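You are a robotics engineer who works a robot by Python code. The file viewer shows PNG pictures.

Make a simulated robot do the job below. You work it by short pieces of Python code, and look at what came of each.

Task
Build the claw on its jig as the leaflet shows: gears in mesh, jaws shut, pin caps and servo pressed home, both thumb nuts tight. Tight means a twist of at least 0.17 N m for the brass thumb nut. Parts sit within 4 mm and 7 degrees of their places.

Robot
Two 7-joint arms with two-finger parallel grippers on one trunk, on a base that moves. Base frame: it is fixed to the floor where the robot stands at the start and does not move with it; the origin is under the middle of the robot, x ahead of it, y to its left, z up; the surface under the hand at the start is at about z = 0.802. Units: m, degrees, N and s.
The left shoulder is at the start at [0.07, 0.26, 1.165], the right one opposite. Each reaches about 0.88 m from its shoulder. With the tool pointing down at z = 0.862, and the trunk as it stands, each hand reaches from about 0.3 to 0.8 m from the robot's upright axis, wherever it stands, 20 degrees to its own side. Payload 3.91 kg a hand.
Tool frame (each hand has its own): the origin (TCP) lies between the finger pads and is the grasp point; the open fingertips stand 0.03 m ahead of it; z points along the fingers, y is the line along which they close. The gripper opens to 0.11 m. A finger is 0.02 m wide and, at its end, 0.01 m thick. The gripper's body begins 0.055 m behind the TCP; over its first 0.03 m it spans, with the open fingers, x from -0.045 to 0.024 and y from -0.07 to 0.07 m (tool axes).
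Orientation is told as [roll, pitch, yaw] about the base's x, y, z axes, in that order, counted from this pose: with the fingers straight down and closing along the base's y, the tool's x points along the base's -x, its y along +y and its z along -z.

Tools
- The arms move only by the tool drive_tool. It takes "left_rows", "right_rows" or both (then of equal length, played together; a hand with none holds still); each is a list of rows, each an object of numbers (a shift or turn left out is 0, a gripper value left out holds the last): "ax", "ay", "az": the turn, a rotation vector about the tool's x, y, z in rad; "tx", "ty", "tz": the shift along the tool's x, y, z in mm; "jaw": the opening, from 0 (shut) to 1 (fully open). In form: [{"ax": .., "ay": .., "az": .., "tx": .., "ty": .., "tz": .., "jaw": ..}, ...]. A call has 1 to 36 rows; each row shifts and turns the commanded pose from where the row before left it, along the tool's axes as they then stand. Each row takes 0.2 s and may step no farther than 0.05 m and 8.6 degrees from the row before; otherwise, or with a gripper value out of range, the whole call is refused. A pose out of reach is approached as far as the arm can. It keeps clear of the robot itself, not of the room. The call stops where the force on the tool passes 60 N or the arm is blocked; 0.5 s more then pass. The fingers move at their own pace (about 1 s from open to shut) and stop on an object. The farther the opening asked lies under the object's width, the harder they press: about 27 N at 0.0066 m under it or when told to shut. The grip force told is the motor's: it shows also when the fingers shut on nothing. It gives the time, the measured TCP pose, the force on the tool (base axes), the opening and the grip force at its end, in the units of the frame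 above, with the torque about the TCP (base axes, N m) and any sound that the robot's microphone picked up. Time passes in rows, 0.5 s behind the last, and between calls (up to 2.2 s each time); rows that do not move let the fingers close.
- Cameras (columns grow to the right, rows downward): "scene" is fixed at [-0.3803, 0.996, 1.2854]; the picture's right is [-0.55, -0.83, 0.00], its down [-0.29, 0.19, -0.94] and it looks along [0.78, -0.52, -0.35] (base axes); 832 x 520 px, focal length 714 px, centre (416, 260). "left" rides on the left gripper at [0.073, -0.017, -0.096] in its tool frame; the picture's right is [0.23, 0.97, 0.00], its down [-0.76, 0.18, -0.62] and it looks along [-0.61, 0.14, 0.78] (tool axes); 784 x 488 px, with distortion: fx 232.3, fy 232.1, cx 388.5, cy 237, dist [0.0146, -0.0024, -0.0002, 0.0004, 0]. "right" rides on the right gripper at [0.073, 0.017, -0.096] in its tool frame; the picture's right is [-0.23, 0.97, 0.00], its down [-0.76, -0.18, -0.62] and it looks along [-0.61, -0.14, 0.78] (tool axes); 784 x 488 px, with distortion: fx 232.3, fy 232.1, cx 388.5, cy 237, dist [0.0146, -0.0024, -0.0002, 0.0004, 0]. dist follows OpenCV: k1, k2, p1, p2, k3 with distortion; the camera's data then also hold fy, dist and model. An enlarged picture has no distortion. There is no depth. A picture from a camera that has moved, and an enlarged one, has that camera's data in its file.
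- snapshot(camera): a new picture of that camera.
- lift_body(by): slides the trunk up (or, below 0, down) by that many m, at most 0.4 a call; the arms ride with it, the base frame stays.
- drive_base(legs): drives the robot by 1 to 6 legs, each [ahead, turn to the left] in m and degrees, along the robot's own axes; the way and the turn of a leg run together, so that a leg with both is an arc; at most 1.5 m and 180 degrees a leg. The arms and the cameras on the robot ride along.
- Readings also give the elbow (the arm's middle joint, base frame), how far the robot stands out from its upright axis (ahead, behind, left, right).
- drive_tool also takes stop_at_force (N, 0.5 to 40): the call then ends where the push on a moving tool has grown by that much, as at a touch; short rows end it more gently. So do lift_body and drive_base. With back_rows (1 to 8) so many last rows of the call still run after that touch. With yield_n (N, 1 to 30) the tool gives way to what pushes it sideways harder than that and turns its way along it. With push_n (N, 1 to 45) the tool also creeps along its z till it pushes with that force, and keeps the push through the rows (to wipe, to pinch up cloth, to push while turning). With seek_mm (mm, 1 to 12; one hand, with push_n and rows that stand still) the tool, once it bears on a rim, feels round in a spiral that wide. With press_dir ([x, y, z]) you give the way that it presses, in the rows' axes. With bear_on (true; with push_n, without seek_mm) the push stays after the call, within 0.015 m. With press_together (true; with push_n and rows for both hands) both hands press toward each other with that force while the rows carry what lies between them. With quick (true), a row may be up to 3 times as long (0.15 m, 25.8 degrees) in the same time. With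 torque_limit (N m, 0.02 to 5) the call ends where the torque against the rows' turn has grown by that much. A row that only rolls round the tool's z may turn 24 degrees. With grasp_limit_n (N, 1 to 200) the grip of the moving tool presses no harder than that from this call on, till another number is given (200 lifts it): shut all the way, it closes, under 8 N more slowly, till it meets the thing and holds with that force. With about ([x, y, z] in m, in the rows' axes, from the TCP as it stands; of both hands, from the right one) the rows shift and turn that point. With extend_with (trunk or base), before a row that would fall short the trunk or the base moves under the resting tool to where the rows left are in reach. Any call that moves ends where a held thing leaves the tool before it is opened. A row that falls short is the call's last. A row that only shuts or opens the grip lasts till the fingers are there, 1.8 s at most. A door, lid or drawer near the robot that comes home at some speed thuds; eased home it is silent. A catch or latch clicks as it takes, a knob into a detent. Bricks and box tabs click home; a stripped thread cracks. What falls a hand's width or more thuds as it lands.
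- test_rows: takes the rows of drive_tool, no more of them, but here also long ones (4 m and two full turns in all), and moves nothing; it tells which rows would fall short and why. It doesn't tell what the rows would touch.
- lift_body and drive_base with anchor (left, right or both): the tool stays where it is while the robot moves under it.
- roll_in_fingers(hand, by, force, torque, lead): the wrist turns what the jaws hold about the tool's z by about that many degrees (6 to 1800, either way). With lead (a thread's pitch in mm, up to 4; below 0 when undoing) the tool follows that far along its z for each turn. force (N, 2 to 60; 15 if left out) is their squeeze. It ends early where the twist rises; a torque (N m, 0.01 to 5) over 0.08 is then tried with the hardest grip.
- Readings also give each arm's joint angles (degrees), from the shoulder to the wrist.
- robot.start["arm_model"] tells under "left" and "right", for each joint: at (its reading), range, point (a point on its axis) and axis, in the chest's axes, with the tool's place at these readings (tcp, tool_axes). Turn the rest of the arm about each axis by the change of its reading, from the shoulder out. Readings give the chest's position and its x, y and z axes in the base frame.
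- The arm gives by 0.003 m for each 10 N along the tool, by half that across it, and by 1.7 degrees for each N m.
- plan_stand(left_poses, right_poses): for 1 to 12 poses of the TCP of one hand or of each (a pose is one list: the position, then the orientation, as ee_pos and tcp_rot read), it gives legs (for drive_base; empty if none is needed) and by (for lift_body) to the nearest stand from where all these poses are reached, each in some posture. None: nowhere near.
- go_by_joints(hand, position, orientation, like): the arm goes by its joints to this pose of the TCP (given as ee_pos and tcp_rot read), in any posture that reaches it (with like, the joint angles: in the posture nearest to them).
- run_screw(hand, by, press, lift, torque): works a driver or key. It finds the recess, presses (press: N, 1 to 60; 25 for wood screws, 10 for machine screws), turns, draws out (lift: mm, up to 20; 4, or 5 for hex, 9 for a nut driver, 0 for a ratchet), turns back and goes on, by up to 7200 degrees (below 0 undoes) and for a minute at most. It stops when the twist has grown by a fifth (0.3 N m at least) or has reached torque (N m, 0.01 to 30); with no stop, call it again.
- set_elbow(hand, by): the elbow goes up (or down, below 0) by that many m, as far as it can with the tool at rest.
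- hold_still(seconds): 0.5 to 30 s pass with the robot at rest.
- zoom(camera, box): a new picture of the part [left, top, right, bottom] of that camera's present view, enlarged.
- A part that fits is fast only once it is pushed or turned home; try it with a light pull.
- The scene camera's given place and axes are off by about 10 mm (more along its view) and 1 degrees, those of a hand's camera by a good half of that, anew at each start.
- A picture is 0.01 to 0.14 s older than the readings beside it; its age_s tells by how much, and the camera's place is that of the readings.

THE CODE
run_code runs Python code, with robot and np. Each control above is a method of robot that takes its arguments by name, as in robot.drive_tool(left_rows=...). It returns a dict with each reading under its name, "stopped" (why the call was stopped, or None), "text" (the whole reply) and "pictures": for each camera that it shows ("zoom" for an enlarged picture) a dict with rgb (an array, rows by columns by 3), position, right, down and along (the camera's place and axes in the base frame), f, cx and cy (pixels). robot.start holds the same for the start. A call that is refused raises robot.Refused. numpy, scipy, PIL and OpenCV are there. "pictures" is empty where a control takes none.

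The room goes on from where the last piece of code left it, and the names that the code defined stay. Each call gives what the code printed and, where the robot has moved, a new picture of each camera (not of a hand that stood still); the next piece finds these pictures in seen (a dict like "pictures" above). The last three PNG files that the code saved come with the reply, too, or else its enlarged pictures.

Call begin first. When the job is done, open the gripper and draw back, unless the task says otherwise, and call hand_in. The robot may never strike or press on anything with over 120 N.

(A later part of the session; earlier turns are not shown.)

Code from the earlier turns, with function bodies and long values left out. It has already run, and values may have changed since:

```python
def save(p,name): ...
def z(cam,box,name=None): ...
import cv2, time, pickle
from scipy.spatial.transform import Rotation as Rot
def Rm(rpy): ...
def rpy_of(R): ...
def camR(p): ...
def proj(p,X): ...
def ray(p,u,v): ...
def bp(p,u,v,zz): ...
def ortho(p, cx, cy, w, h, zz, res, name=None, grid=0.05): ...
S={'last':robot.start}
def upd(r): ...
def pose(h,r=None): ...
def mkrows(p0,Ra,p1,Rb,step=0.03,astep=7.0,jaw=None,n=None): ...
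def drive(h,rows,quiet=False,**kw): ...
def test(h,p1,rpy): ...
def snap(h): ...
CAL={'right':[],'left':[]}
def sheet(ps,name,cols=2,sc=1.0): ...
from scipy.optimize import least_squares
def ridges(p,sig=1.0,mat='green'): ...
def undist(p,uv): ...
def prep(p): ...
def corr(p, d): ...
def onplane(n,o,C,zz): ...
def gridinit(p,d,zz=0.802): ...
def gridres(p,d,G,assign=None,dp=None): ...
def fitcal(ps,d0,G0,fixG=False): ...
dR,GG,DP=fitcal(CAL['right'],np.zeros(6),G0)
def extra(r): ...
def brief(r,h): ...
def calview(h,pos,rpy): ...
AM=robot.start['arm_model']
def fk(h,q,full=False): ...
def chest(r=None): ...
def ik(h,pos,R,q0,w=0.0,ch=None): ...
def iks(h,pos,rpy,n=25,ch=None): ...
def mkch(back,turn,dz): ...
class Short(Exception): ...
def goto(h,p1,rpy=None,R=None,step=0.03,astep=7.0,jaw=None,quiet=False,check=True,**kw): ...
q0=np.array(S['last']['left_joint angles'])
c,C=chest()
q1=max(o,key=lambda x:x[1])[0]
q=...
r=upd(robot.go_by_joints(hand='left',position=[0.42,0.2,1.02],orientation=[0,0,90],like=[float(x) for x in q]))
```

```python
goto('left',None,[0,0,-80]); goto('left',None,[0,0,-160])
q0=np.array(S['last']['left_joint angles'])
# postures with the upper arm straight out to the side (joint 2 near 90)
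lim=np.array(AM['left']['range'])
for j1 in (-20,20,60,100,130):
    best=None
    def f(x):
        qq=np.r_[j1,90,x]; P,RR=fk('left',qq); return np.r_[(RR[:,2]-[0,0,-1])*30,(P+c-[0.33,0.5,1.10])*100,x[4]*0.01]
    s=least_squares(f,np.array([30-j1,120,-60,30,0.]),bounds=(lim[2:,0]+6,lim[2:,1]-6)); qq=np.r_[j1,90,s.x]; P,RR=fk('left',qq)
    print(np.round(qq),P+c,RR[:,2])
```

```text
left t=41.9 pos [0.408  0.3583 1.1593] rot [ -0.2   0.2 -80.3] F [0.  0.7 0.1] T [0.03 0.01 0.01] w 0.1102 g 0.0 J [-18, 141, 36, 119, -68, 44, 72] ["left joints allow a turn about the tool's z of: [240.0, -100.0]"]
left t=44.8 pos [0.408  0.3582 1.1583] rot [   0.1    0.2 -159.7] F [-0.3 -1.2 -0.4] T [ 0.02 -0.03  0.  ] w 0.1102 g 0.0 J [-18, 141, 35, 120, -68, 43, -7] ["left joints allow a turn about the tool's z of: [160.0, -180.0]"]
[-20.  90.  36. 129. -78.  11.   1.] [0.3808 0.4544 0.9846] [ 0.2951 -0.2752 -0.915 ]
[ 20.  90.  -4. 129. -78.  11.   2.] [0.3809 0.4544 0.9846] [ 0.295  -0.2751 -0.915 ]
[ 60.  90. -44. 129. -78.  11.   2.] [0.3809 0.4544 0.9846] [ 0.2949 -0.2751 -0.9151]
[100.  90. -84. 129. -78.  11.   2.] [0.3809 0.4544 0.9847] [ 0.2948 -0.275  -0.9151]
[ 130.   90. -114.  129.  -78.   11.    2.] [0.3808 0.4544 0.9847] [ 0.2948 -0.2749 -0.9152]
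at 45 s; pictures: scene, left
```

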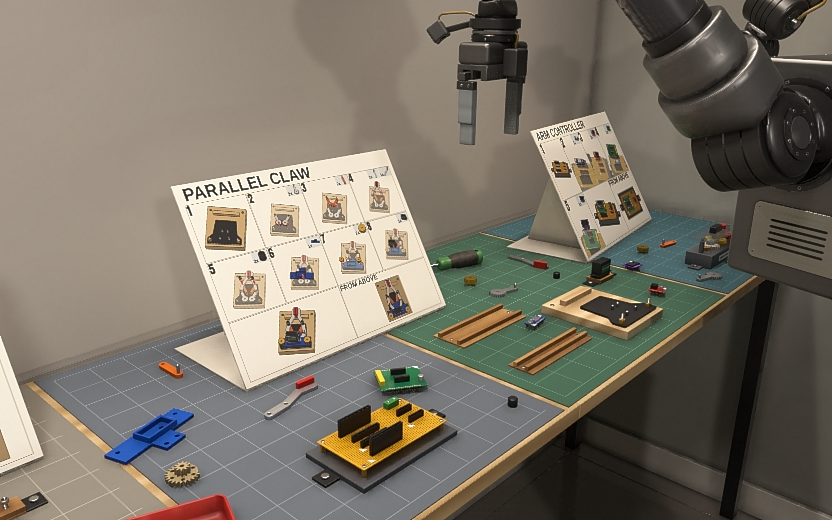

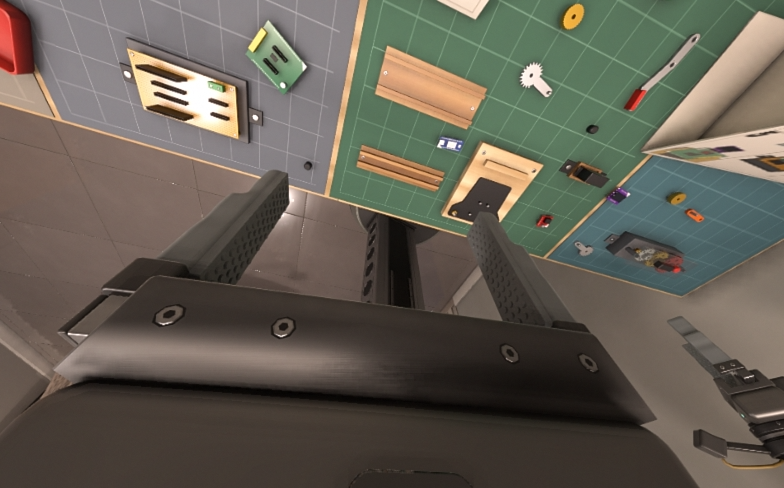

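```python
def byj(h,q,tol=True):
    c,C=chest(); P,RR=fk(h,q); P=C@P+c; RR=C@RR
    try:
        r=upd(robot.go_by_joints(hand=h,position=[float(x) for x in P],orientation=[float(x) for x in rpy_of(RR)],like=[float(x) for x in q])); brief(r,h); return True
    except robot.Refused as e:
        print('refused',e,np.round(q),P); return False
def pathinfo(h,qa,qb):
    c,C=chest(); Ps=np.array([C@fk(h,qa+(qb-qa)*t)[0]+c for t in np.linspace(0,1,21)])
    a=Ps[0];b=Ps[-1];u=(b-a)/(np.linalg.norm(b-a)+1e-9); s=np.clip((Ps-a)@u,0,np.linalg.norm(b-a)); dev=np.linalg.norm(Ps-a-s[:,None]*u,axis=1).max()
    print('from',a,'to',b,'minz',Ps[:,2].min(),'dev',dev,'maxx',Ps[:,0].max())
q,e,m=ik('left',[0.40,0.25,1.03],Rm([0,0,-170]),np.array([130,30,-120,125,-70,30,0.]),1.0); pathinfo('left',q0,q)
byj('left',q)
```

```text
from [0.4084 0.3572 1.158 ] to [0.4  0.25 1.03] minz 1.0077262288197006 dev 0.14874835970586325 maxx 0.40837658475865685
refused it found no way there; nothing moved [ 132.   37. -119.  134.  -66.   22.   13.] [0.4  0.25 1.03]
at 45 s; pictures: scene
```

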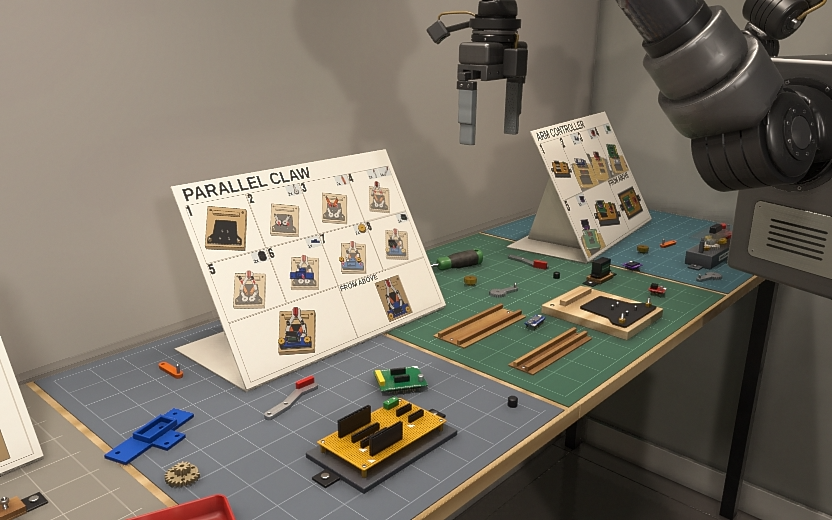

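```python
stages=[np.array(x,float) for x in ([-10,110,30,125,-72,25,0],[20,95,0,125,-72,20,0],[60,90,-40,125,-72,20,0],[100,85,-80,125,-72,20,0],[130,65,-112,125,-72,20,0],[132,37,-119,130,-66,22,13])]
qa=q0
for s in stages: pathinfo('left',qa,s); qa=s
for s in stages:
    if not byj('left',s): break
```

```text
from [0.4084 0.3572 1.158 ] to [0.4028 0.4365 1.0873] minz 1.0873104542547989 dev 0.01147806273211291 maxx 0.40837658475865685
from [0.4028 0.4365 1.0873] to [0.3988 0.4516 1.0414] minz 1.0414191529737795 dev 0.014346068803163624 maxx 0.402754405418199
from [0.3988 0.4516 1.0414] to [0.4043 0.431  1.0265] minz 1.0264901710638887 dev 0.0037520962410561784 maxx 0.4042823054194352
from [0.4043 0.431  1.0265] to [0.4179 0.4038 1.0289] minz 1.0251054505393316 dev 0.0026671728635244856 maxx 0.41791851264102986
from [0.4179 0.4038 1.0289] to [0.4438 0.3491 1.0524] minz 1.0289473556330777 dev 0.009402892798499074 maxx 0.4438073937923171
from [0.4438 0.3491 1.0524] to [0.4219 0.2451 1.0369] minz 1.0369166917880266 dev 0.008456595951065505 maxx 0.44396722054509535
left t=46.5 pos [0.4026 0.4368 1.0869] rot [  19.4    3.7 -140.3] F [ 0.5 -0.7 -1.2] T [-0.01  0.    0.03] w 0.1102 g 0.1 J [-9, 111, 28, 125, -70, 25, 0] []
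left t=48.1 pos [0.3979 0.4531 1.0414] rot [  30.8   -2.1 -132.9] F [-0.2  0.2 -0.5] T [0.   0.   0.04] w 0.1102 g 0.0 J [19, 96, -1, 125, -70, 20, 0] []
left t=50.0 pos [0.4042 0.4334 1.0301] rot [  34.2   -5.1 -134.6] F [0.2 0.2 0.1] T [0.   0.01 0.01] w 0.1102 g 0.1 J [38, 90, -17, 125, -73, 20, 0] []
left t=53.0 pos [0.4162 0.4054 1.0298] rot [  33.4   -4.8 -139.2] F [ 0.5 -0.5  0.9] T [ 0.03  0.04 -0.03] w 0.1102 g 0.0 J [90, 85, -69, 125, -73, 20, 0] []
left t=54.9 pos [0.4428 0.3501 1.0581] rot [  19.8    3.  -153.4] F [-0.3 -0.1 -0.4] T [ 0.01 -0.02 -0.04] w 0.1102 g 0.2 J [127, 66, -108, 125, -74, 20, 0] []
left t=56.6 pos [0.4218 0.2484 1.0413] rot [   2.     1.6 -166.6] F [ 0.9 -0.6 -0.4] T [-0.03 -0.04 -0.01] w 0.1102 g 0.1 J [131, 38, -117, 130, -67, 22, 13] []
at 57 s; pictures: scene, left
```

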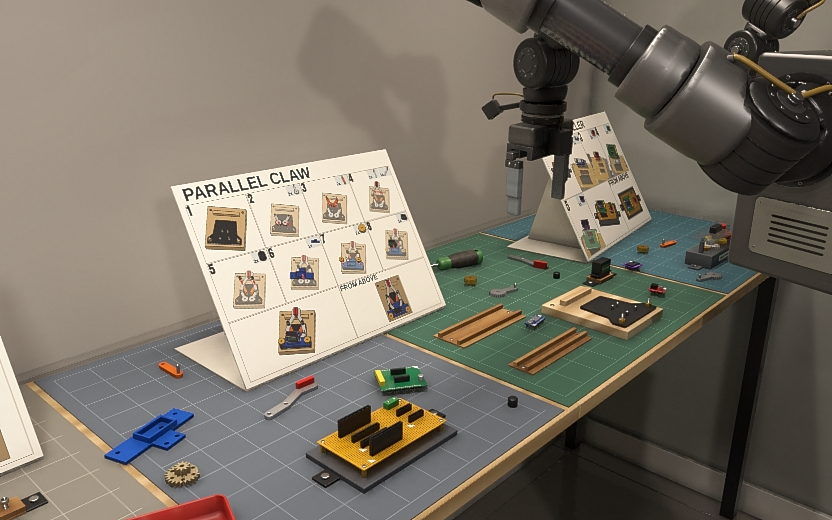

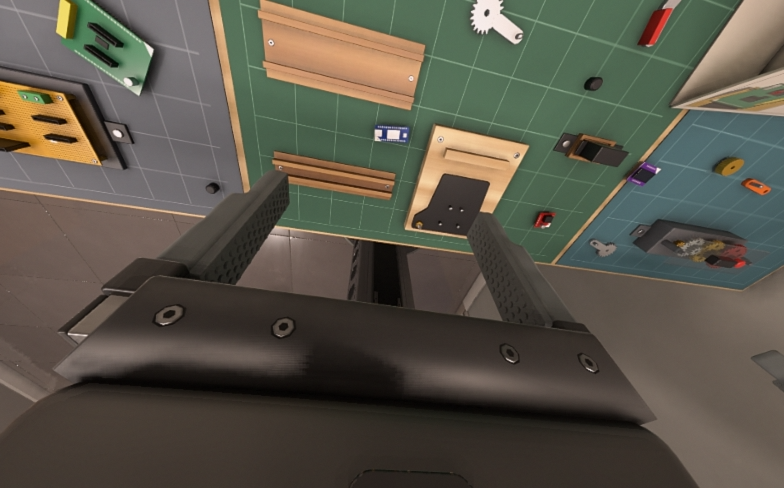

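```python
CAL['left']=[]
for pos,rpy in [([0.44,0.12,0.95],[0,0,190]),([0.44,0.10,0.93],[0,0,240]),([0.44,0.10,0.93],[-15,0,270]),([0.45,0.10,0.92],[0,-20,200]),([0.47,0.12,0.93],[0,0,140]),([0.47,0.12,0.92],[-15,0,95]),([0.48,0.12,0.93],[10,0,60]),([0.50,0.10,0.92],[0,20,30]),([0.44,0.10,0.95],[0,0,14]),([0.43,0.10,0.91],[0,20,14])]:
    calview('left',pos,rpy)
sheet(CAL['left'],'a.png',3,0.65)
```

```text
left t=58.4 pos [0.4395 0.1205 0.9481] rot [  -0.1   -0.3 -170. ] F [ 0.4  0.4 -0.1] T [-0.02 -0.01 -0.05] w 0.1102 g 0.1 J [116, 15, -117, 119, -61, 12, 22] ["left joints allow a turn about the tool's z of: [190.0, -150.0]"]
left t=60.9 pos [0.4416 0.099  0.9319] rot [  -0.2    0.3 -119.9] F [-0.4  0.   0.4] T [ 0.02  0.05 -0.02] w 0.1102 g 0.0 J [111, 12, -114, 117, -64, 10, 72] ["left joints allow a turn about the tool's z of: [250.0, -100.0]"]
left t=62.9 pos [0.4389 0.0992 0.928 ] rot [-15.   -0.2 -90. ] F [0.4 0.8 1. ] T [ 0.02 -0.01  0.  ] w 0.1102 g 0.0 J [107, 13, -113, 106, -66, 26, 92] ["left joints allow a turn about the tool's z of: [270.0, -80.0]"]
left t=66.0 pos [0.4487 0.1021 0.9207] rot [   0.2  -20.  -160.2] F [ 0.  -0.4  0. ] T [ 0.01 -0.01 -0.01] w 0.1102 g 0.0 J [109, 15, -120, 104, -55, 31, 19] ["left joints allow a turn about the tool's z of: [200.0, -160.0]"]
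left t=68.8 pos [0.4693 0.1195 0.9302] rot [  0.   -0.1 139.9] F [-0.3 -0.1 -0.3] T [ 0.02 -0.01  0.  ] w 0.1102 g 0.0 J [118, 11, -127, 113, -51, 14, -33] ["left joints allow a turn about the tool's z of: [140.0, -210.0]"]
left t=71.2 pos [0.471  0.1183 0.9204] rot [-14.9  -0.4  95.3] F [ 0.  -0.2  0.3] T [-0.01  0.01 -0.02] w 0.1102 g 0.0 J [117, 9, -126, 122, -56, -6, -68] ["left joints allow a turn about the tool's z of: [100.0, -240.0]"]
left t=73.5 pos [0.4782 0.121  0.9308] rot [ 9.7  0.1 59.6] F [ 0.   0.2 -0.2] T [0.03 0.   0.02] w 0.1102 g 0.0 J [116, 7, -128, 103, -56, 27, -119] ["left joints allow a turn about the tool's z of: [60.0, -290.0]"]
left t=75.7 pos [0.5012 0.1009 0.9209] rot [ 0.3 20.1 30.1] F [ 0.2  0.8 -0.2] T [ 0.02 -0.01  0.02] w 0.1102 g 0.0 J [112, 11, -130, 93, -44, 38, -155] ["left joints allow a turn about the tool's z of: [20.0, -340.0]"]
left t=77.5 pos [0.44   0.0982 0.9486] rot [-0.2 -0.3 14.1] F [ 0.1 -0.3  0.1] T [-0.02  0.    0.  ] w 0.1102 g 0.1 J [122, 8, -127, 119, -47, 14, -150] ["left joints allow a turn about the tool's z of: [20.0, -320.0]"]
left t=79.1 pos [0.4312 0.0999 0.9087] rot [-0.1 20.  13.6] F [ 0.7 -0.4  0.6] T [-0.02  0.05  0.  ] w 0.1102 g 0.1 J [113, 11, -130, 107, -44, 32, -161] ["left joints allow a turn about the tool's z of: [10.0, -340.0]"]
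at 80 s; pictures: scene, left, a.png
```

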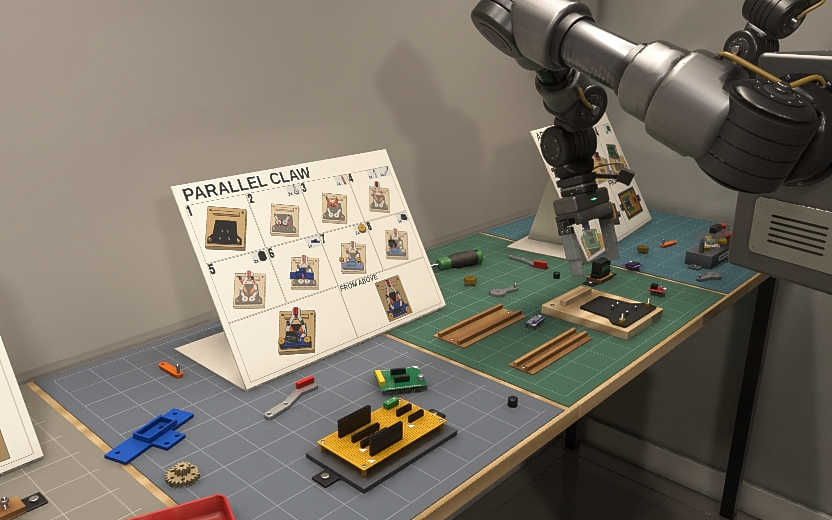

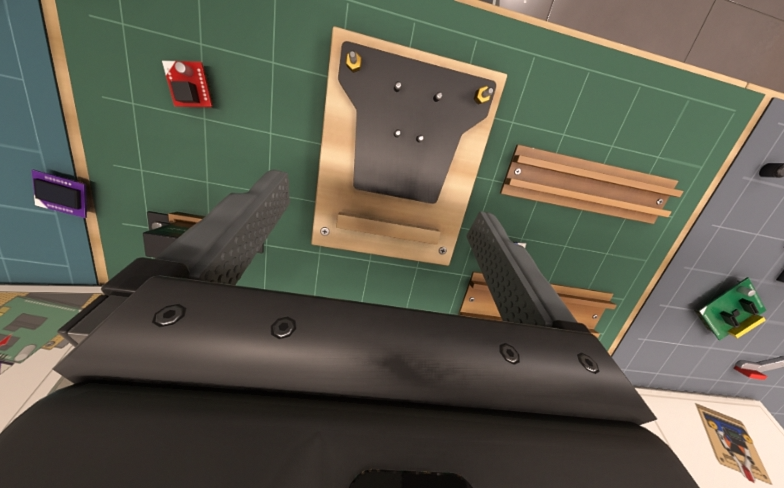

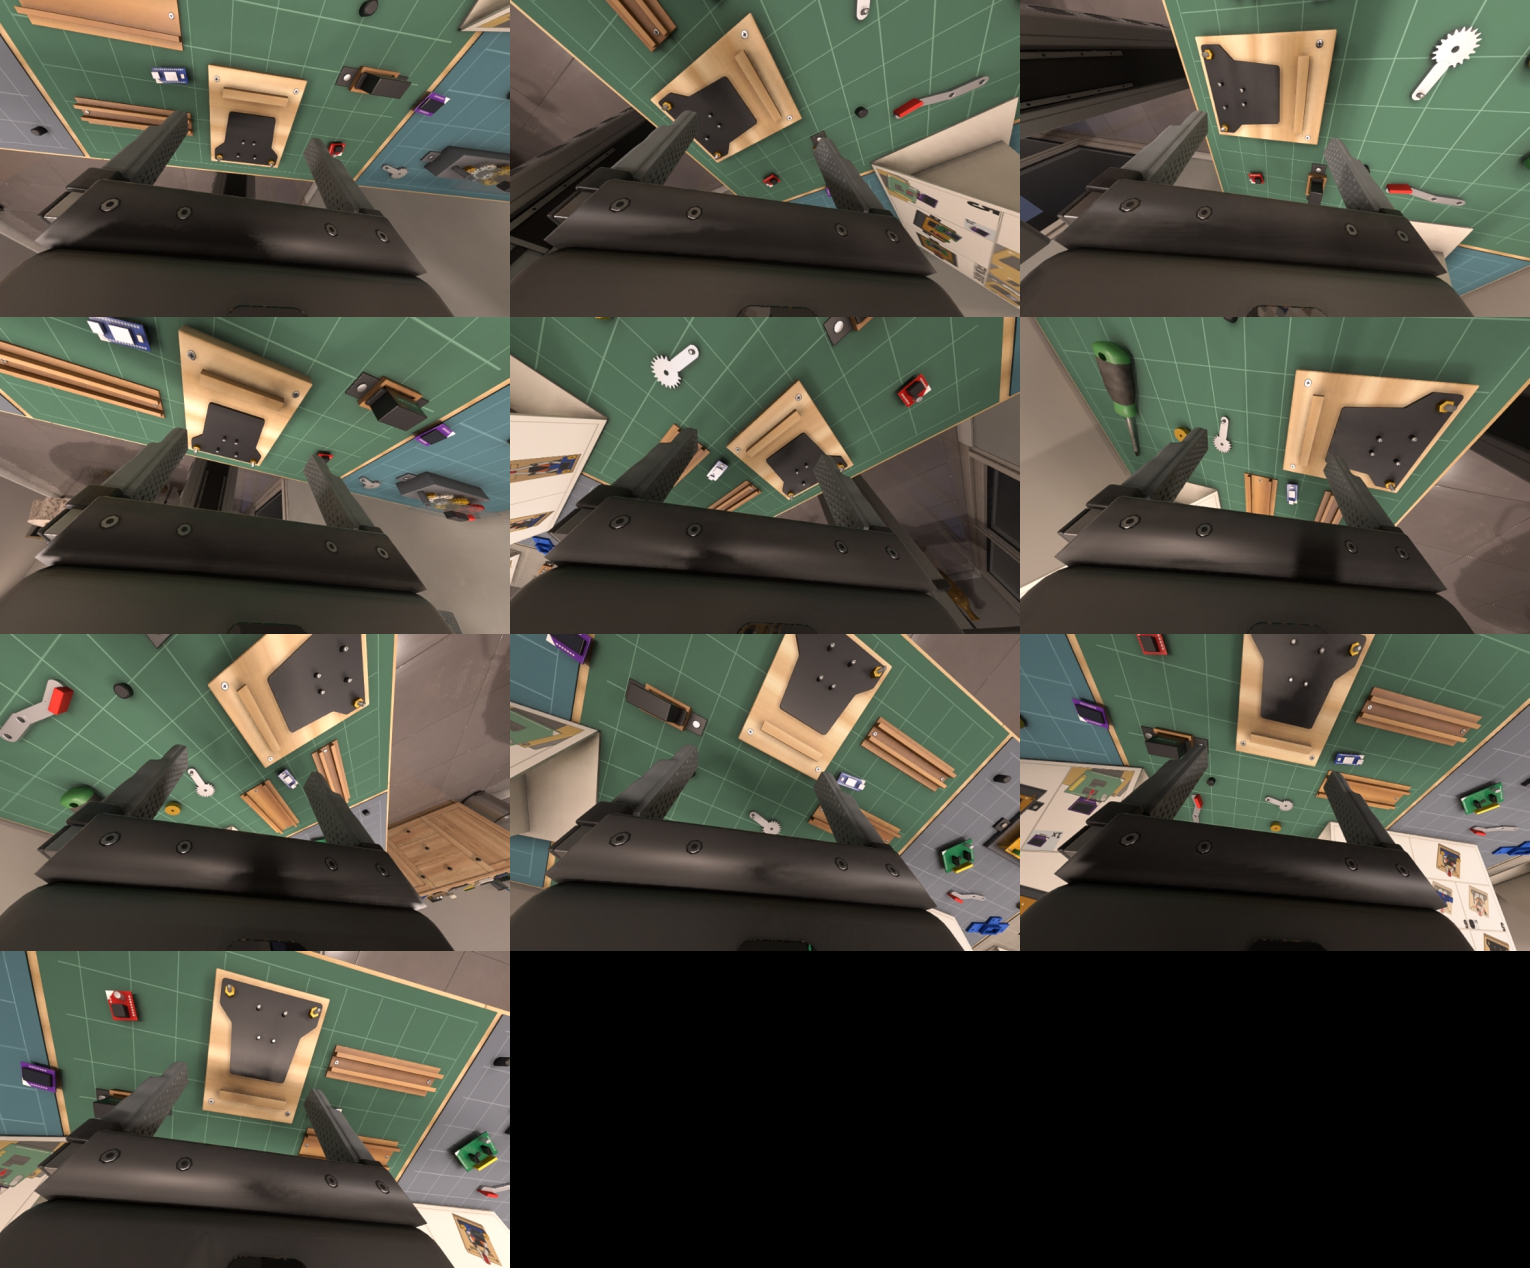

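```python
for p in CAL['left']: prep(p)
dL,GL,DPL=fitcal(CAL['left'],np.zeros(6),GG)
```

```text
d mm [ 2.776  -0.0189  4.1904] deg [ 0.4409 -0.4477  0.604 ] G [ 0.5028  0.0681 13.9922 50.411  50.1588  0.8031] rms 0.7151995543979845
view dp mm [ 0.17 -0.8  -0.27] deg [-0.077  0.177 -0.015] rms 0.177 before 1.048
view dp mm [ 0.15  0.24 -0.19] deg [0.082 0.044 0.042] rms 0.137 before 0.625
view dp mm [ 0.29 -0.08  0.64] deg [ 0.031  0.104 -0.022] rms 0.150 before 0.308
view dp mm [1.29 0.16 0.28] deg [ 0.002  0.173 -0.047] rms 0.146 before 0.685
view dp mm [ 0.25  0.02 -0.74] deg [-0.038  0.062 -0.066] rms 0.244 before 0.564
view dp mm [-0.08  0.67 -1.23] deg [-0.011 -0.076 -0.022] rms 0.154 before 0.770
view dp mm [-0.82  1.35 -0.03] deg [ 0.034 -0.249  0.053] rms 0.124 before 1.136
view dp mm [-0.16 -0.51 -0.44] deg [-0.036  0.019  0.024] rms 0.178 before 0.631
view dp mm [-1.23 -0.01  0.47] deg [ 0.058 -0.138 -0.01 ] rms 0.166 before 0.632
view dp mm [0.16 0.23 0.37] deg [-0.062 -0.017 -0.087] rms 0.225 before 0.467
at 80 s; pictures: none, as the robot has not moved
```

```python
GW=np.array([0.5027,0.0686,np.radians(14.2),0.05,0.05,0.8025])
def localize(p,d,G=None,verbose=False,dp0=None):
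    G=GW if G is None else G
    if 'rg' not in p: prep(p)
    x=np.zeros(6) if dp0 is None else dp0.copy()
    a=gridres(p,d,G,None,x)
    if len(a[0])<150: return None
    for it,thr in enumerate((None,2.0,0.6)):
        aa=a
        if thr:
            r=gridres(p,d,G,a,x); m=np.abs(r)<thr; aa=tuple(v[m] for v in a)
        s=least_squares(lambda x:np.r_[gridres(p,d,G,aa,x),x[:3]/0.003*0.3,x[3:]/np.radians(0.4)*0.3],x,loss='soft_l1',f_scale=0.3,x_scale='jac'); x=s.x
    o,C=corr(p,d); o=o+x[:3]; C=C@Rot.from_rotvec(x[3:]).as_matrix().T
    cov=np.linalg.inv(s.jac.T@s.jac)*0.15**2
    return dict(o=o,C=C,dp=x,rms=np.sqrt(np.mean(s.fun**2)),n=len(aa[0]),sd=np.sqrt(np.diag(cov)))
D={'left':dL,'right':dR}
LOC={h:[localize(p,D[h]) for p in CAL[h]] for h in D}
for h in D: print(h,[ (l['n'],round(l['rms'],3)) for l in LOC[h]])
def resid(x,detail=False):
    out=[]; g=x[12:]; Rg=Rot.from_euler('z',g[3]).as_matrix(); c0=np.array([0.45,0.08,0.8])
    for h,d in (('left',x[:6]),('right',x[6:12])):
        for p,l in zip(CAL[h],LOC[h]):
            o,C=corr(p,d); ow=Rg@(l['o']-c0)+c0+g[:3]; Cw=l['C']@Rg.T
            dR_=Cw.T@C  # reading->world rotation
            tp=p['tool'][0]; tw=ow+dR_@(tp-o)
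            out.append(np.r_[(tw-tp)*1000/0.5,np.degrees(Rot.from_matrix(dR_).as_rotvec())/0.1])
    return np.array(out) if detail else np.concatenate(out)
s=least_squares(resid,np.r_[dL,dR,np.zeros(4)],x_scale='jac'); x=s.x
print(x[:3]*1e3,np.degrees(x[3:6]),x[6:9]*1e3,np.degrees(x[9:12]),x[12:15]*1e3,np.degrees(x[15]))
print(np.sqrt(np.diag(np.linalg.inv(s.jac.T@s.jac)))*1e3)
print(np.round(resid(x,True)*[.5,.5,.5,.1,.1,.1],2))
```

```text
left [(2770, np.float64(0.14)), (3499, np.float64(0.142)), (3293, np.float64(0.151)), (2529, np.float64(0.156)), (3811, np.float64(0.103)), (2978, np.float64(0.139)), (3743, np.float64(0.152)), (3174, np.float64(0.128)), (3211, np.float64(0.131)), (2798, np.float64(0.107))]
right [(2414, np.float64(0.113)), (2415, np.float64(0.106)), (2657, np.float64(0.115)), (3011, np.float64(0.13)), (2439, np.float64(0.158)), (2596, np.float64(0.125)), (2876, np.float64(0.107)), (2232, np.float64(0.136)), (2034, np.float64(0.124)), (3446, np.float64(0.129)), (3262, np.float64(0.103))]
[ 2.9975 -0.2631  4.9811] [ 0.3796 -0.4366  0.4981] [ 4.2183  6.9912 -4.3081] [ 0.2962  0.4911 -0.5978] [-0.2279 -0.1835  1.0794] -0.059068406405045217
[0.193  0.3705 0.4794 0.5533 1.0053 1.2807 0.1884 0.3732 0.4739 0.5266 0.9901 1.2739 0.1333 0.1178 0.5659 1.4659]
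[[-0.65 -0.89  0.2  -0.03 -0.03 -0.01]
 [-0.13  0.82 -0.43  0.01  0.01 -0.01]
 [-0.18  0.36  0.33 -0.06  0.06 -0.07]
 [ 0.81  0.48  0.88  0.02 -0.02 -0.04]
 [-0.01 -0.04 -0.66 -0.08  0.05  0.11]
 [ 0.11  0.62 -1.58  0.03 -0.01  0.02]
 [-0.47  1.25 -0.21  0.03 -0.16  0.06]
 [-0.31 -0.89 -0.21  0.02  0.02 -0.01]
 [-0.43 -0.14  0.86  0.07  0.06  0.02]
 [ 0.79 -0.25  0.82 -0.04  0.03 -0.07]
 [-0.07  0.03 -0.6   0.   -0.03 -0.05]
 [-0.64  0.57  0.51  0.04  0.06  0.05]
 [ 0.01 -0.69 -0.8   0.08  0.12 -0.06]
 [ 0.68  0.01 -0.01 -0.1  -0.04  0.04]
 [ 0.49  0.21  0.13 -0.   -0.01 -0.06]
 [ 0.07 -0.91  0.44  0.04 -0.03 -0.06]
 [ 0.93  0.77 -0.31  0.03 -0.07  0.03]
 [-0.07  0.21  0.16 -0.03  0.06 -0.01]
 [-0.32 -1.07  0.25 -0.17 -0.04  0.  ]
 [-0.17 -0.24  0.42  0.01 -0.    0.1 ]
 [-0.42 -0.21 -0.17 -0.08  0.03  0.01]]
at 80 s; pictures: none, as the robot has not moved
```

```python
D={'left':x[:6].copy(),'right':x[6:12].copy()}
# hand-eye: camera in tool frame
HE={}
for h in D:
    os_=[];Cs=[]
    for p in CAL[h]:
        o,C=corr(p,D[h]); tp,tR=p['tool']; os_.append(tR.T@(o-tp)); Cs.append(Rot.from_matrix(C@tR))
    HE[h]=(np.mean(os_,0),Rot.concatenate(Cs).mean().as_matrix()); print(h,HE[h][0],np.std(os_,0)); print(HE[h][1])
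def setpose(p,o,C):
    p=dict(p); p['position']=o; p['right'],p['down'],p['along']=C; return p
def toolof(h,o,C):
    tR=C.T@HE[h][1]; return o-tR@HE[h][0],tR
CUR={}
def look(h,grid=True,quiet=False):
    p=snap(h); l=localize(p,D[h]) if grid else None
    if l is None or l['rms']>0.3:
        o,C=corr(p,D[h]); 
        if grid: print('no grid fix',l and l['rms'])
    else:
        o,C=l['o'],l['C']
        if not quiet: print('grid n',l['n'],'rms %.2f'%l['rms'],'sd mm',np.round(l['sd'][:3]*1e3,2),end=' ')
    q=setpose(p,o,C); q['raw']=p; q['tool']=toolof(h,o,C); q['h']=h; CUR[h]=q
    if not quiet: print('tool',q['tool'][0],np.round(rpy_of(q['tool'][1]),2),'minus reading mm',np.round((q['tool'][0]-pose(h)[0])*1e3,2))
    return q
def zoomw(h,X,wid=131,name=None):
    q=CUR[h]; u,v=proj(q,X); hw=wid/2; hh=hw*488/784
    u=np.clip(u,hw,784-hw); v=np.clip(v,hh,488-hh)
    p=z(h,[round(u-hw),round(v-hh),round(u+hw),round(v+hh)]); p=setpose(p,q['position'],camR(q)); p['tool']=q['tool']; p['h']=h
    if name: save(p,name)
    return p
q=look('left')
J1=zoomw('left',[0.355,0.1,0.83],190,'a.png'); print({k:v for k,v in J1.items() if k!='rgb'})
J1b=zoomw('left',[0.40,0.1,0.83],330,'b.png')
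```

```text
left [ 0.0707 -0.0138 -0.0923] [0.0007 0.0008 0.0011]
[[ 0.2164  0.9763  0.    ]
 [-0.7674  0.1701 -0.6182]
 [-0.6036  0.1337  0.786 ]]
right [ 0.0696  0.0203 -0.1035] [0.0006 0.0008 0.0007]
[[-0.2138  0.9769 -0.0002]
 [-0.767  -0.168  -0.6193]
 [-0.605  -0.1323  0.7851]]
grid n 2812 rms 0.11 sd mm [0.02 0.01 0.01] tool [0.4311 0.1    0.9085] [-0.13 19.93 13.66] minus reading mm [-0.03  0.21 -0.61]
{'position': array([0.4003, 0.0785, 1.0194]), 'right': array([-0.4289,  0.9005,  0.0717]), 'down': array([0.8652, 0.3867, 0.3193]), 'along': array([ 0.2598,  0.199 , -0.9449]), 'f': 963.0, 'cx': 250.4, 'cy': 754.5, 'age_s': 0.022, 'tool': (array([0.4311, 0.1   , 0.9085]), array([[-0.9135, -0.2369, -0.3306],
       [-0.222 ,  0.9715, -0.0826],
       [ 0.3408, -0.0021, -0.9401]])), 'h': 'left'}
at 80 s; pictures: a.png, b.png
```

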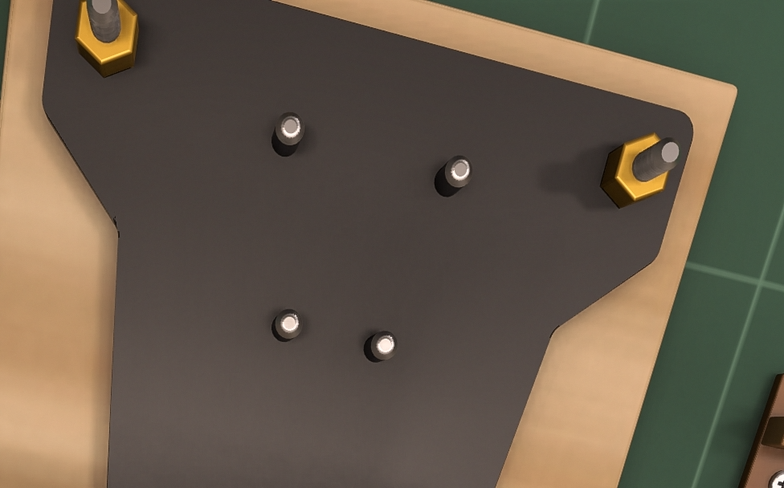

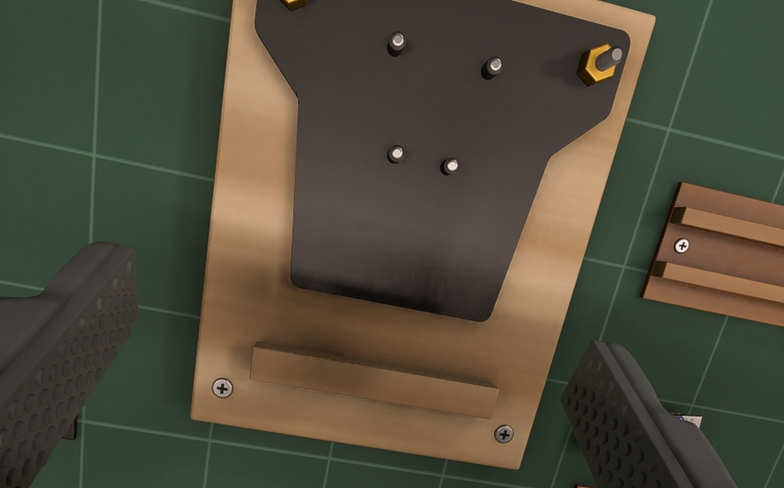

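```python
for h in D:
    A=[]
    for p in CAL[h]:
        tp,tR=p['tool']; A.append(np.r_[tR.T@(p['position']-tp)*1e3, np.degrees(Rot.from_matrix(camR(p)@tR).as_rotvec())])
    print(np.round(np.array(A),2))
def resid2(x,detail=False):
    out=[]; g=x[12:]; Rg=Rot.from_euler('z',g[3]).as_matrix(); c0=np.array([0.45,0.08,0.8])
    for h,d in (('left',x[:6]),('right',x[6:12])):
        ot=HE[h][0]+d[:3]; Ct=Rot.from_rotvec(d[3:]).as_matrix()@HE[h][1]
        for p,l in zip(CAL[h],LOC[h]):
            ow=Rg@(l['o']-c0)+c0+g[:3]; Cw=l['C']@Rg.T
            tR=Cw.T@Ct; tw=ow-tR@ot
            out.append(np.r_[(tw-p['tool'][0])*1000/0.3,np.degrees(Rot.from_matrix(tR@p['tool'][1].T).as_rotvec())/0.06])
    return np.array(out) if detail else np.concatenate(out)
s2=least_squares(resid2,np.zeros(16),x_scale='jac'); x2=s2.x
print(x2[:3]*1e3,np.degrees(x2[3:6]),x2[6:9]*1e3,np.degrees(x2[9:12]),x2[12:15]*1e3,np.degrees(x2[15]))
print(np.round(resid2(x2,True)*[.3,.3,.3,.06,.06,.06],2))
```

```text
[[ 73.8  -17.33 -96.66  32.36  25.72 -73.75]
 [ 71.93 -17.21 -95.47  32.77  25.83 -73.82]
 [ 72.77 -17.77 -96.22  32.61  25.71 -73.7 ]
 [ 71.35 -15.94 -95.2   32.58  25.72 -73.63]
 [ 73.34 -16.82 -97.33  32.47  25.96 -73.73]
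 [ 73.02 -17.73 -98.85  32.46  25.76 -73.82]
 [ 73.28 -19.16 -97.09  32.42  25.66 -73.85]
 [ 72.29 -17.26 -96.31  32.56  25.81 -73.78]
 [ 72.6  -17.89 -95.24  32.58  25.84 -73.61]
 [ 73.59 -17.04 -95.71  32.64  25.72 -73.79]]
[[ 72.4   16.51 -96.7   27.36  34.44 -98.62]
 [ 72.63  15.2  -96.69  27.23  34.51 -98.86]
 [ 73.79  17.8  -96.93  27.59  34.56 -98.58]
 [ 74.43  16.78 -95.37  27.33  34.54 -98.84]
 [ 73.63  16.81 -95.27  27.39  34.71 -98.64]
 [ 73.51  15.56 -95.11  27.45  34.52 -98.71]
 [ 72.82  17.35 -95.5   27.46  34.77 -98.73]
 [ 72.68  17.07 -95.15  27.4   34.44 -98.72]
 [ 73.26  17.17 -95.07  27.4   34.47 -98.81]
 [ 73.31  17.15 -95.83  27.51  34.55 -98.79]
 [ 73.01  17.66 -95.77  27.42  34.44 -98.75]]
[-0.0913  0.0164  1.4786] [ 0.0013 -0.0319  0.044 ] [ 0.0665 -0.1154  1.4817] [-0.0007 -0.0317  0.0441] [-0.4031 -0.0109 -0.4195] -0.0033296204939368555
[[ 0.41 -0.32  0.21  0.09 -0.15 -0.01]
 [-0.6  -0.09 -1.16 -0.2  -0.05 -0.07]
 [-0.26  0.6   0.16 -0.05 -0.    0.  ]
 [ 0.07 -1.23  0.09  0.03 -0.03  0.09]
 [ 0.   -0.29  0.31  0.09  0.03  0.06]
 [-0.53  0.36  0.75 -0.   -0.04 -0.07]
 [ 0.81 -0.37 -0.1  -0.13 -0.07  0.02]
 [ 0.3  -0.18 -0.55  0.   -0.02 -0.05]
 [-0.28 -0.4  -0.24  0.04 -0.03  0.13]
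 [-0.01  0.23  0.39  0.04  0.04 -0.12]
 [ 0.54  0.24  0.2  -0.02  0.05  0.08]
 [ 0.33 -1.05  0.99 -0.05  0.2  -0.05]
 [-0.06  0.02  0.75  0.04 -0.03  0.05]
 [-0.22  1.19 -0.49 -0.05 -0.01 -0.06]
 [ 0.22  0.62 -0.23 -0.07  0.14 -0.03]
 [-0.62 -0.01  0.05  0.01 -0.03 -0.03]
 [ 0.14  0.52 -0.36  0.1   0.1  -0.03]
 [-0.33 -0.1  -0.44 -0.07 -0.01  0.05]
 [-0.16 -0.84 -0.46 -0.11 -0.12 -0.03]
 [ 0.25  0.05  0.49 -0.   -0.09  0.05]
 [-0.    1.05 -0.36 -0.02  0.07  0.01]]
at 80 s; pictures: none, as the robot has not moved
```

```python
for h,d in (('left',x2[:6]),('right',x2[6:12])):
    HE[h]=(HE[h][0]+d[:3]/2, Rot.from_rotvec(d[3:]/2).as_matrix()@HE[h][1])
NOM={}
for h in D:
    NOM[h]=(np.mean([p['tool'][1].T@(p['position']-p['tool'][0]) for p in CAL[h]],0),)
EST={'left':None,'right':None}
def upd(r):
    if 'left_ee_pos' in r: S['last']=r
    return r
def rpose(h,r=None):
    r=r or S['last']; return np.array(r[h+'_ee_pos'],float),Rm(r[h+'_tcp_rot'])
def pose(h):
    return EST[h] if EST[h] is not None else rpose(h)
def drive(h,rows,quiet=False,**kw):
    EST[h]=None
    r=upd(robot.drive_tool(**{h+'_rows':rows},**kw))
    if not quiet: brief(r,h)
    return r
def look(h,grid=True,quiet=False):
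    p=snap(h); l=localize(p,D[h]) if grid else None
    ok=not(l is None or l['rms']>0.3)
    if not ok:
        o,C=corr(p,D[h]); tp,tR=rpose(h); o2=tp+tR@HE[h][0]; C2=HE[h][1]@tR.T
        o=(o+o2)/2; C=Rot.from_matrix([C,C2]).mean().as_matrix()
        if grid: print('no grid fix',l and l['rms'])
    else:
        o,C=l['o'],l['C']
        if not quiet: print('grid n',l['n'],'rms %.2f'%l['rms'],'sd',np.round(l['sd'][:3].max()*1e3,2),end=' ')
    q=setpose(p,o,C); q['raw']=p; q['tool']=toolof(h,o,C); q['h']=h; CUR[h]=q; EST[h]=q['tool']
    if not quiet: print('tool',q['tool'][0],np.round(rpy_of(q['tool'][1]),2),'minus reading mm',np.round((q['tool'][0]-rpose(h)[0])*1e3,2))
    return q
goto('left',[0.40,0.10,0.90],[0,0,30]); look('left'); J2=zoomw('left',[0.355,0.1,0.83],240,'a.png')
goto('left',[0.37,0.07,0.90],[0,0,104]); look('left'); J3=zoomw('left',[0.355,0.1,0.83],240,'b.png')
goto('left',[0.385,0.10,0.89],[0,0,194]); look('left'); J4=zoomw('left',[0.355,0.1,0.83],200,'c.png')
```

```text
left t=80.7 pos [0.3986 0.1001 0.9028] rot [-0.2 -0.2 29.9] F [-0.5  0.2 -0.3] T [0.02 0.   0.01] w 0.1102 g 0.1 J [116, 7, -127, 125, -49, 4, -129] ["left joints allow a turn about the tool's z of: [40.0, -300.0]"]
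grid n 2728 rms 0.12 sd 0.01 tool [0.3993 0.1005 0.9016] [-0.21 -0.1  30.  ] minus reading mm [ 0.66  0.36 -1.23]
left t=83.3 pos [0.369  0.0707 0.8999] rot [  0.1  -0.6 104.4] F [-0.1  0.  -0.1] T [ 0.02  0.01 -0.02] w 0.1102 g 0.1 J [114, 2, -122, 127, -52, 3, -47] ["left joints allow a turn about the tool's z of: [120.0, -220.0]"]
grid n 2523 rms 0.13 sd 0.01 tool [0.3695 0.0698 0.8992] [  0.14  -0.54 104.46] minus reading mm [ 0.5  -0.89 -0.66]
left t=86.4 pos [0.3841 0.0997 0.8905] rot [  -0.2    0.2 -166.3] F [ 0.8 -0.1  0.2] T [-0.04  0.   -0.03] w 0.1102 g 0.1 J [112, 8, -123, 127, -54, 1, 37] ["left joints allow a turn about the tool's z of: [210.0, -130.0]"]
grid n 2259 rms 0.10 sd 0.01 tool [0.3853 0.0998 0.8903] [  -0.15    0.1  -166.32] minus reading mm [ 1.24  0.07 -0.25]
at 86 s; pictures: scene, left, a.png, b.png, c.png
```

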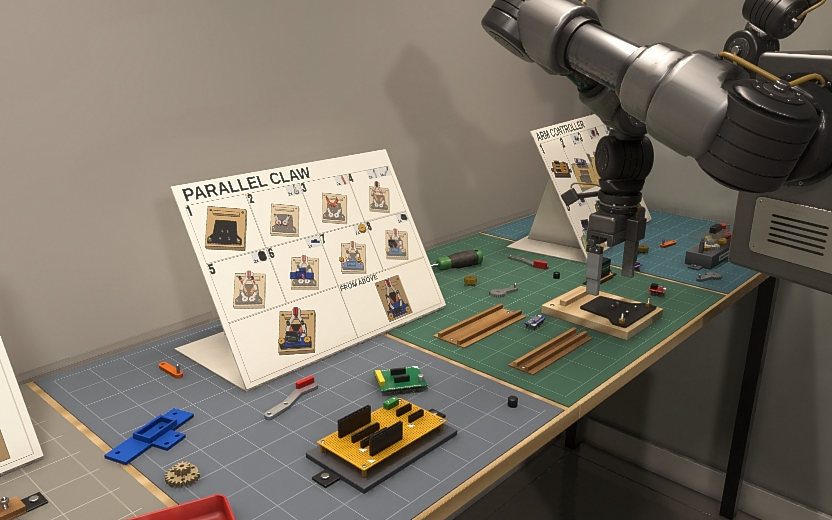

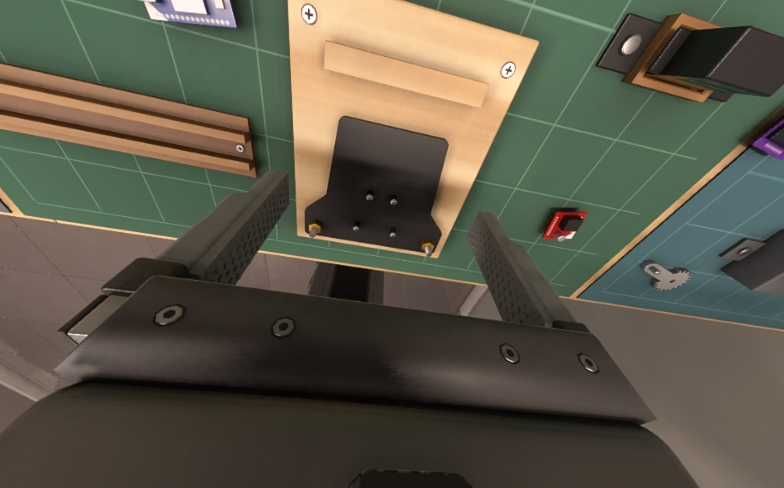

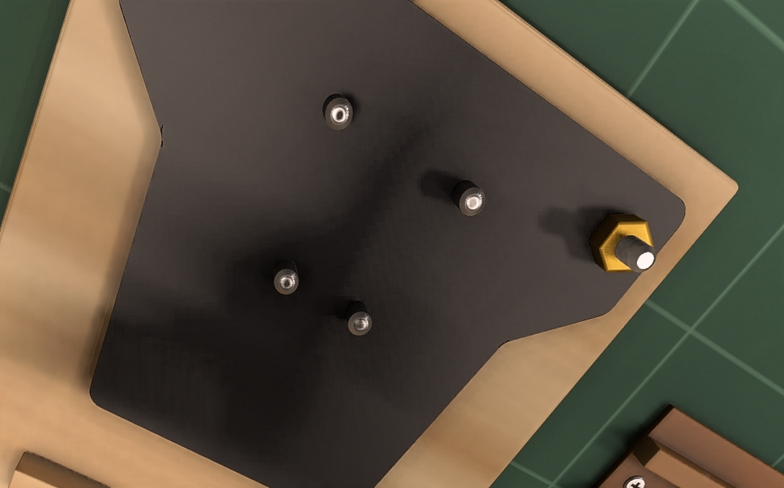

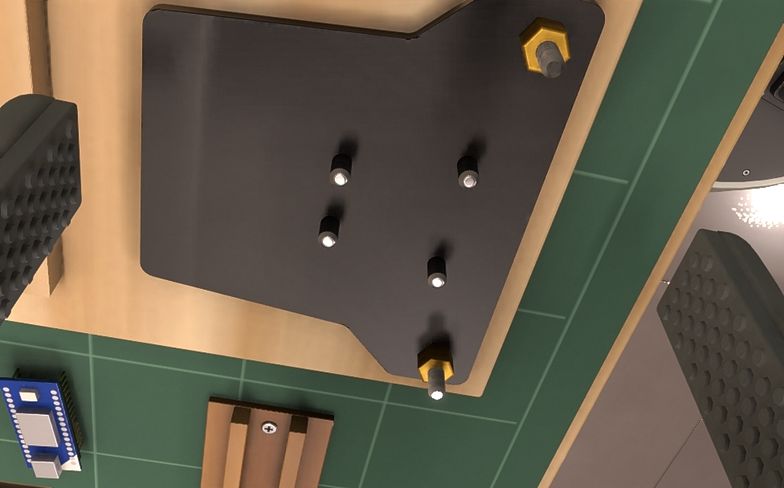

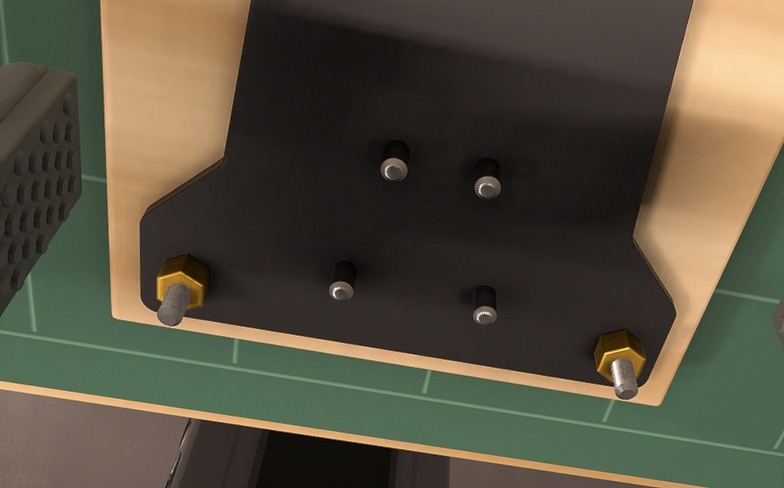

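```python
def tri(obs,label=''):
    A=np.zeros((3,3));b=np.zeros(3)
    for p,u,v in obs:
        d=ray(p,u,v); M=np.eye(3)-np.outer(d,d); A+=M; b+=M@p['position']
    X=np.linalg.solve(A,b); e=[np.linalg.norm(proj(p,X)-[u,v]) for p,u,v in obs]
    print(label,np.round(X,5),'err px',np.round(e,1)); return X
PIN={}
PIN['gR']=tri([(J1,290,126),(J2,339,114),(J3,469.5,180.5),(J4,485,316)],'gR')
PIN['gL']=tri([(J1,460,169),(J2,473,202),(J3,437.5,282),(J4,341,292)],'gL')
PIN['lR']=tri([(J1,289,323),(J2,286.5,282),(J3,340.5,178.5),(J4,488,188.5)],'lR')
PIN['lL']=tri([(J1,385,344),(J2,360,324),(J3,328.5,241),(J4,394,171)],'lL')
PIN['sR']=tri([(J1,102,3),(J3,553,70),(J4,627,391)],'sR')
PIN['sL']=tri([(J1,670,152),(J2,645.5,260),(J3,437,394.5),(J4,169,317)],'sL')
tri([(J1,737,87),(J2,738,186),(J3,482,396),(J4,112,318)],'jig corner')
tri([(J1,553,331),(J2,503,342),(J3,345,325),(J4,224,160)],'plate notch L')
tri([(J1,658,261),(J2,607,314),(J3,387,373),(J4,143,217)],'plate notch L2')
print(np.linalg.norm(PIN['gR']-PIN['gL']),np.linalg.norm(PIN['lR']-PIN['lL']),np.linalg.norm(PIN['sR']-PIN['sL']))
for a,b in(('gR','gL'),('lR','lL'),('sR','sL')):
    d=PIN[b]-PIN[a]; print(np.degrees(np.arctan2(-d[0],d[1])),(PIN[a]+PIN[b])/2)
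```

```text
gR [0.3474 0.0756 0.8306] err px [1.5 1.8 1.7 1.8]
gL [0.3399 0.1051 0.8309] err px [1.7 1.3 1.4 2. ]
lR [0.3749 0.089  0.8307] err px [2.2 1.4 2.  2.1]
lL [0.3705 0.1064 0.8308] err px [1.9 1.2 1.9 2.1]
sR [0.3478 0.042  0.8384] err px [1.7 2.7 2.5]
sL [0.3241 0.135  0.8383] err px [2.  1.8 1.4 3. ]
jig corner [0.3007 0.147  0.8178] err px [3.1 2.  2.2 0.6]
plate notch L [0.3529 0.1361 0.822 ] err px [1.8 1.  1.2 3.7]
plate notch L2 [0.3338 0.1473 0.8228] err px [4.2 1.4 0.9 4.1]
0.030404844821351657 0.017978501588221014 0.09597646987786893
14.183273743957379 [0.3436 0.0903 0.8308]
14.360319898797874 [0.3727 0.0977 0.8308]
14.298571363474428 [0.3359 0.0885 0.8383]
at 86 s; pictures: none, as the robot has not moved
```

```python
def zoomoff(q,pz):
    H,W=pz['rgb'].shape[:2]; u,v=np.meshgrid(np.arange(W),np.arange(H))
    n=np.stack([(u-pz['cx'])/pz['f'],(v-pz['cy'])/pz['f'],np.ones_like(u,float)],-1)
    uv=proj(q,q['position']+n@camR(q)).astype(np.float32)
    a=cv2.remap(q['rgb'].astype(np.float32).mean(2),uv[...,0],uv[...,1],cv2.INTER_CUBIC); b=cv2.GaussianBlur(pz['rgb'].astype(np.float32).mean(2),(0,0),pz['f']/232*0.6)
    a=a-cv2.GaussianBlur(a,(0,0),15); b=b-cv2.GaussianBlur(b,(0,0),15)
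    M=np.eye(2,3,dtype=np.float32); cc,M=cv2.findTransformECC(a,b,M,cv2.MOTION_AFFINE,(3,100,1e-6),None,1)
    c=M@[W/2,H/2,1]-[W/2,H/2]; print('scale %.2f'%(pz['f']/232.3),'shift in zoom px',c,'in full px',c/(pz['f']/232.3),M[:,:2].ravel(),cc)
zoomoff(CUR['left'],J4)
for X,w in (([0.355,0.1,0.83],131),([0.47,0.1,0.82],131),([0.47,0.0,0.82],260),([0.40,0.25,0.82],260)):
    zoomoff(CUR['left'],zoomw('left',X,w))
```

```text
scale 3.91 shift in zoom px [1.1247 1.0535] in full px [0.2877 0.2695] [1.001  0.0002 0.0001 0.9988] 0.9752705354107953
scale 5.99 shift in zoom px [2.0056 1.5023] in full px [0.3347 0.2507] [ 1.0026  0.0011 -0.0003  1.0029] 0.9718948458533525
scale 6.04 shift in zoom px [0.0998 1.4937] in full px [0.0165 0.2471] [1.0027 0.0045 0.0016 0.9977] 0.9015217181330005
scale 3.04 shift in zoom px [0.6589 0.6642] in full px [0.2171 0.2188] [ 0.9999 -0.      0.0002  0.9989] 0.9599178429750612
scale 3.05 shift in zoom px [0.7991 0.4688] in full px [0.2623 0.1539] [ 1.0001 -0.0006  0.      0.9983] 0.8957303281406721
at 86 s; pictures: 136_zoom.png, 137_zoom.png, 138_zoom.png
```

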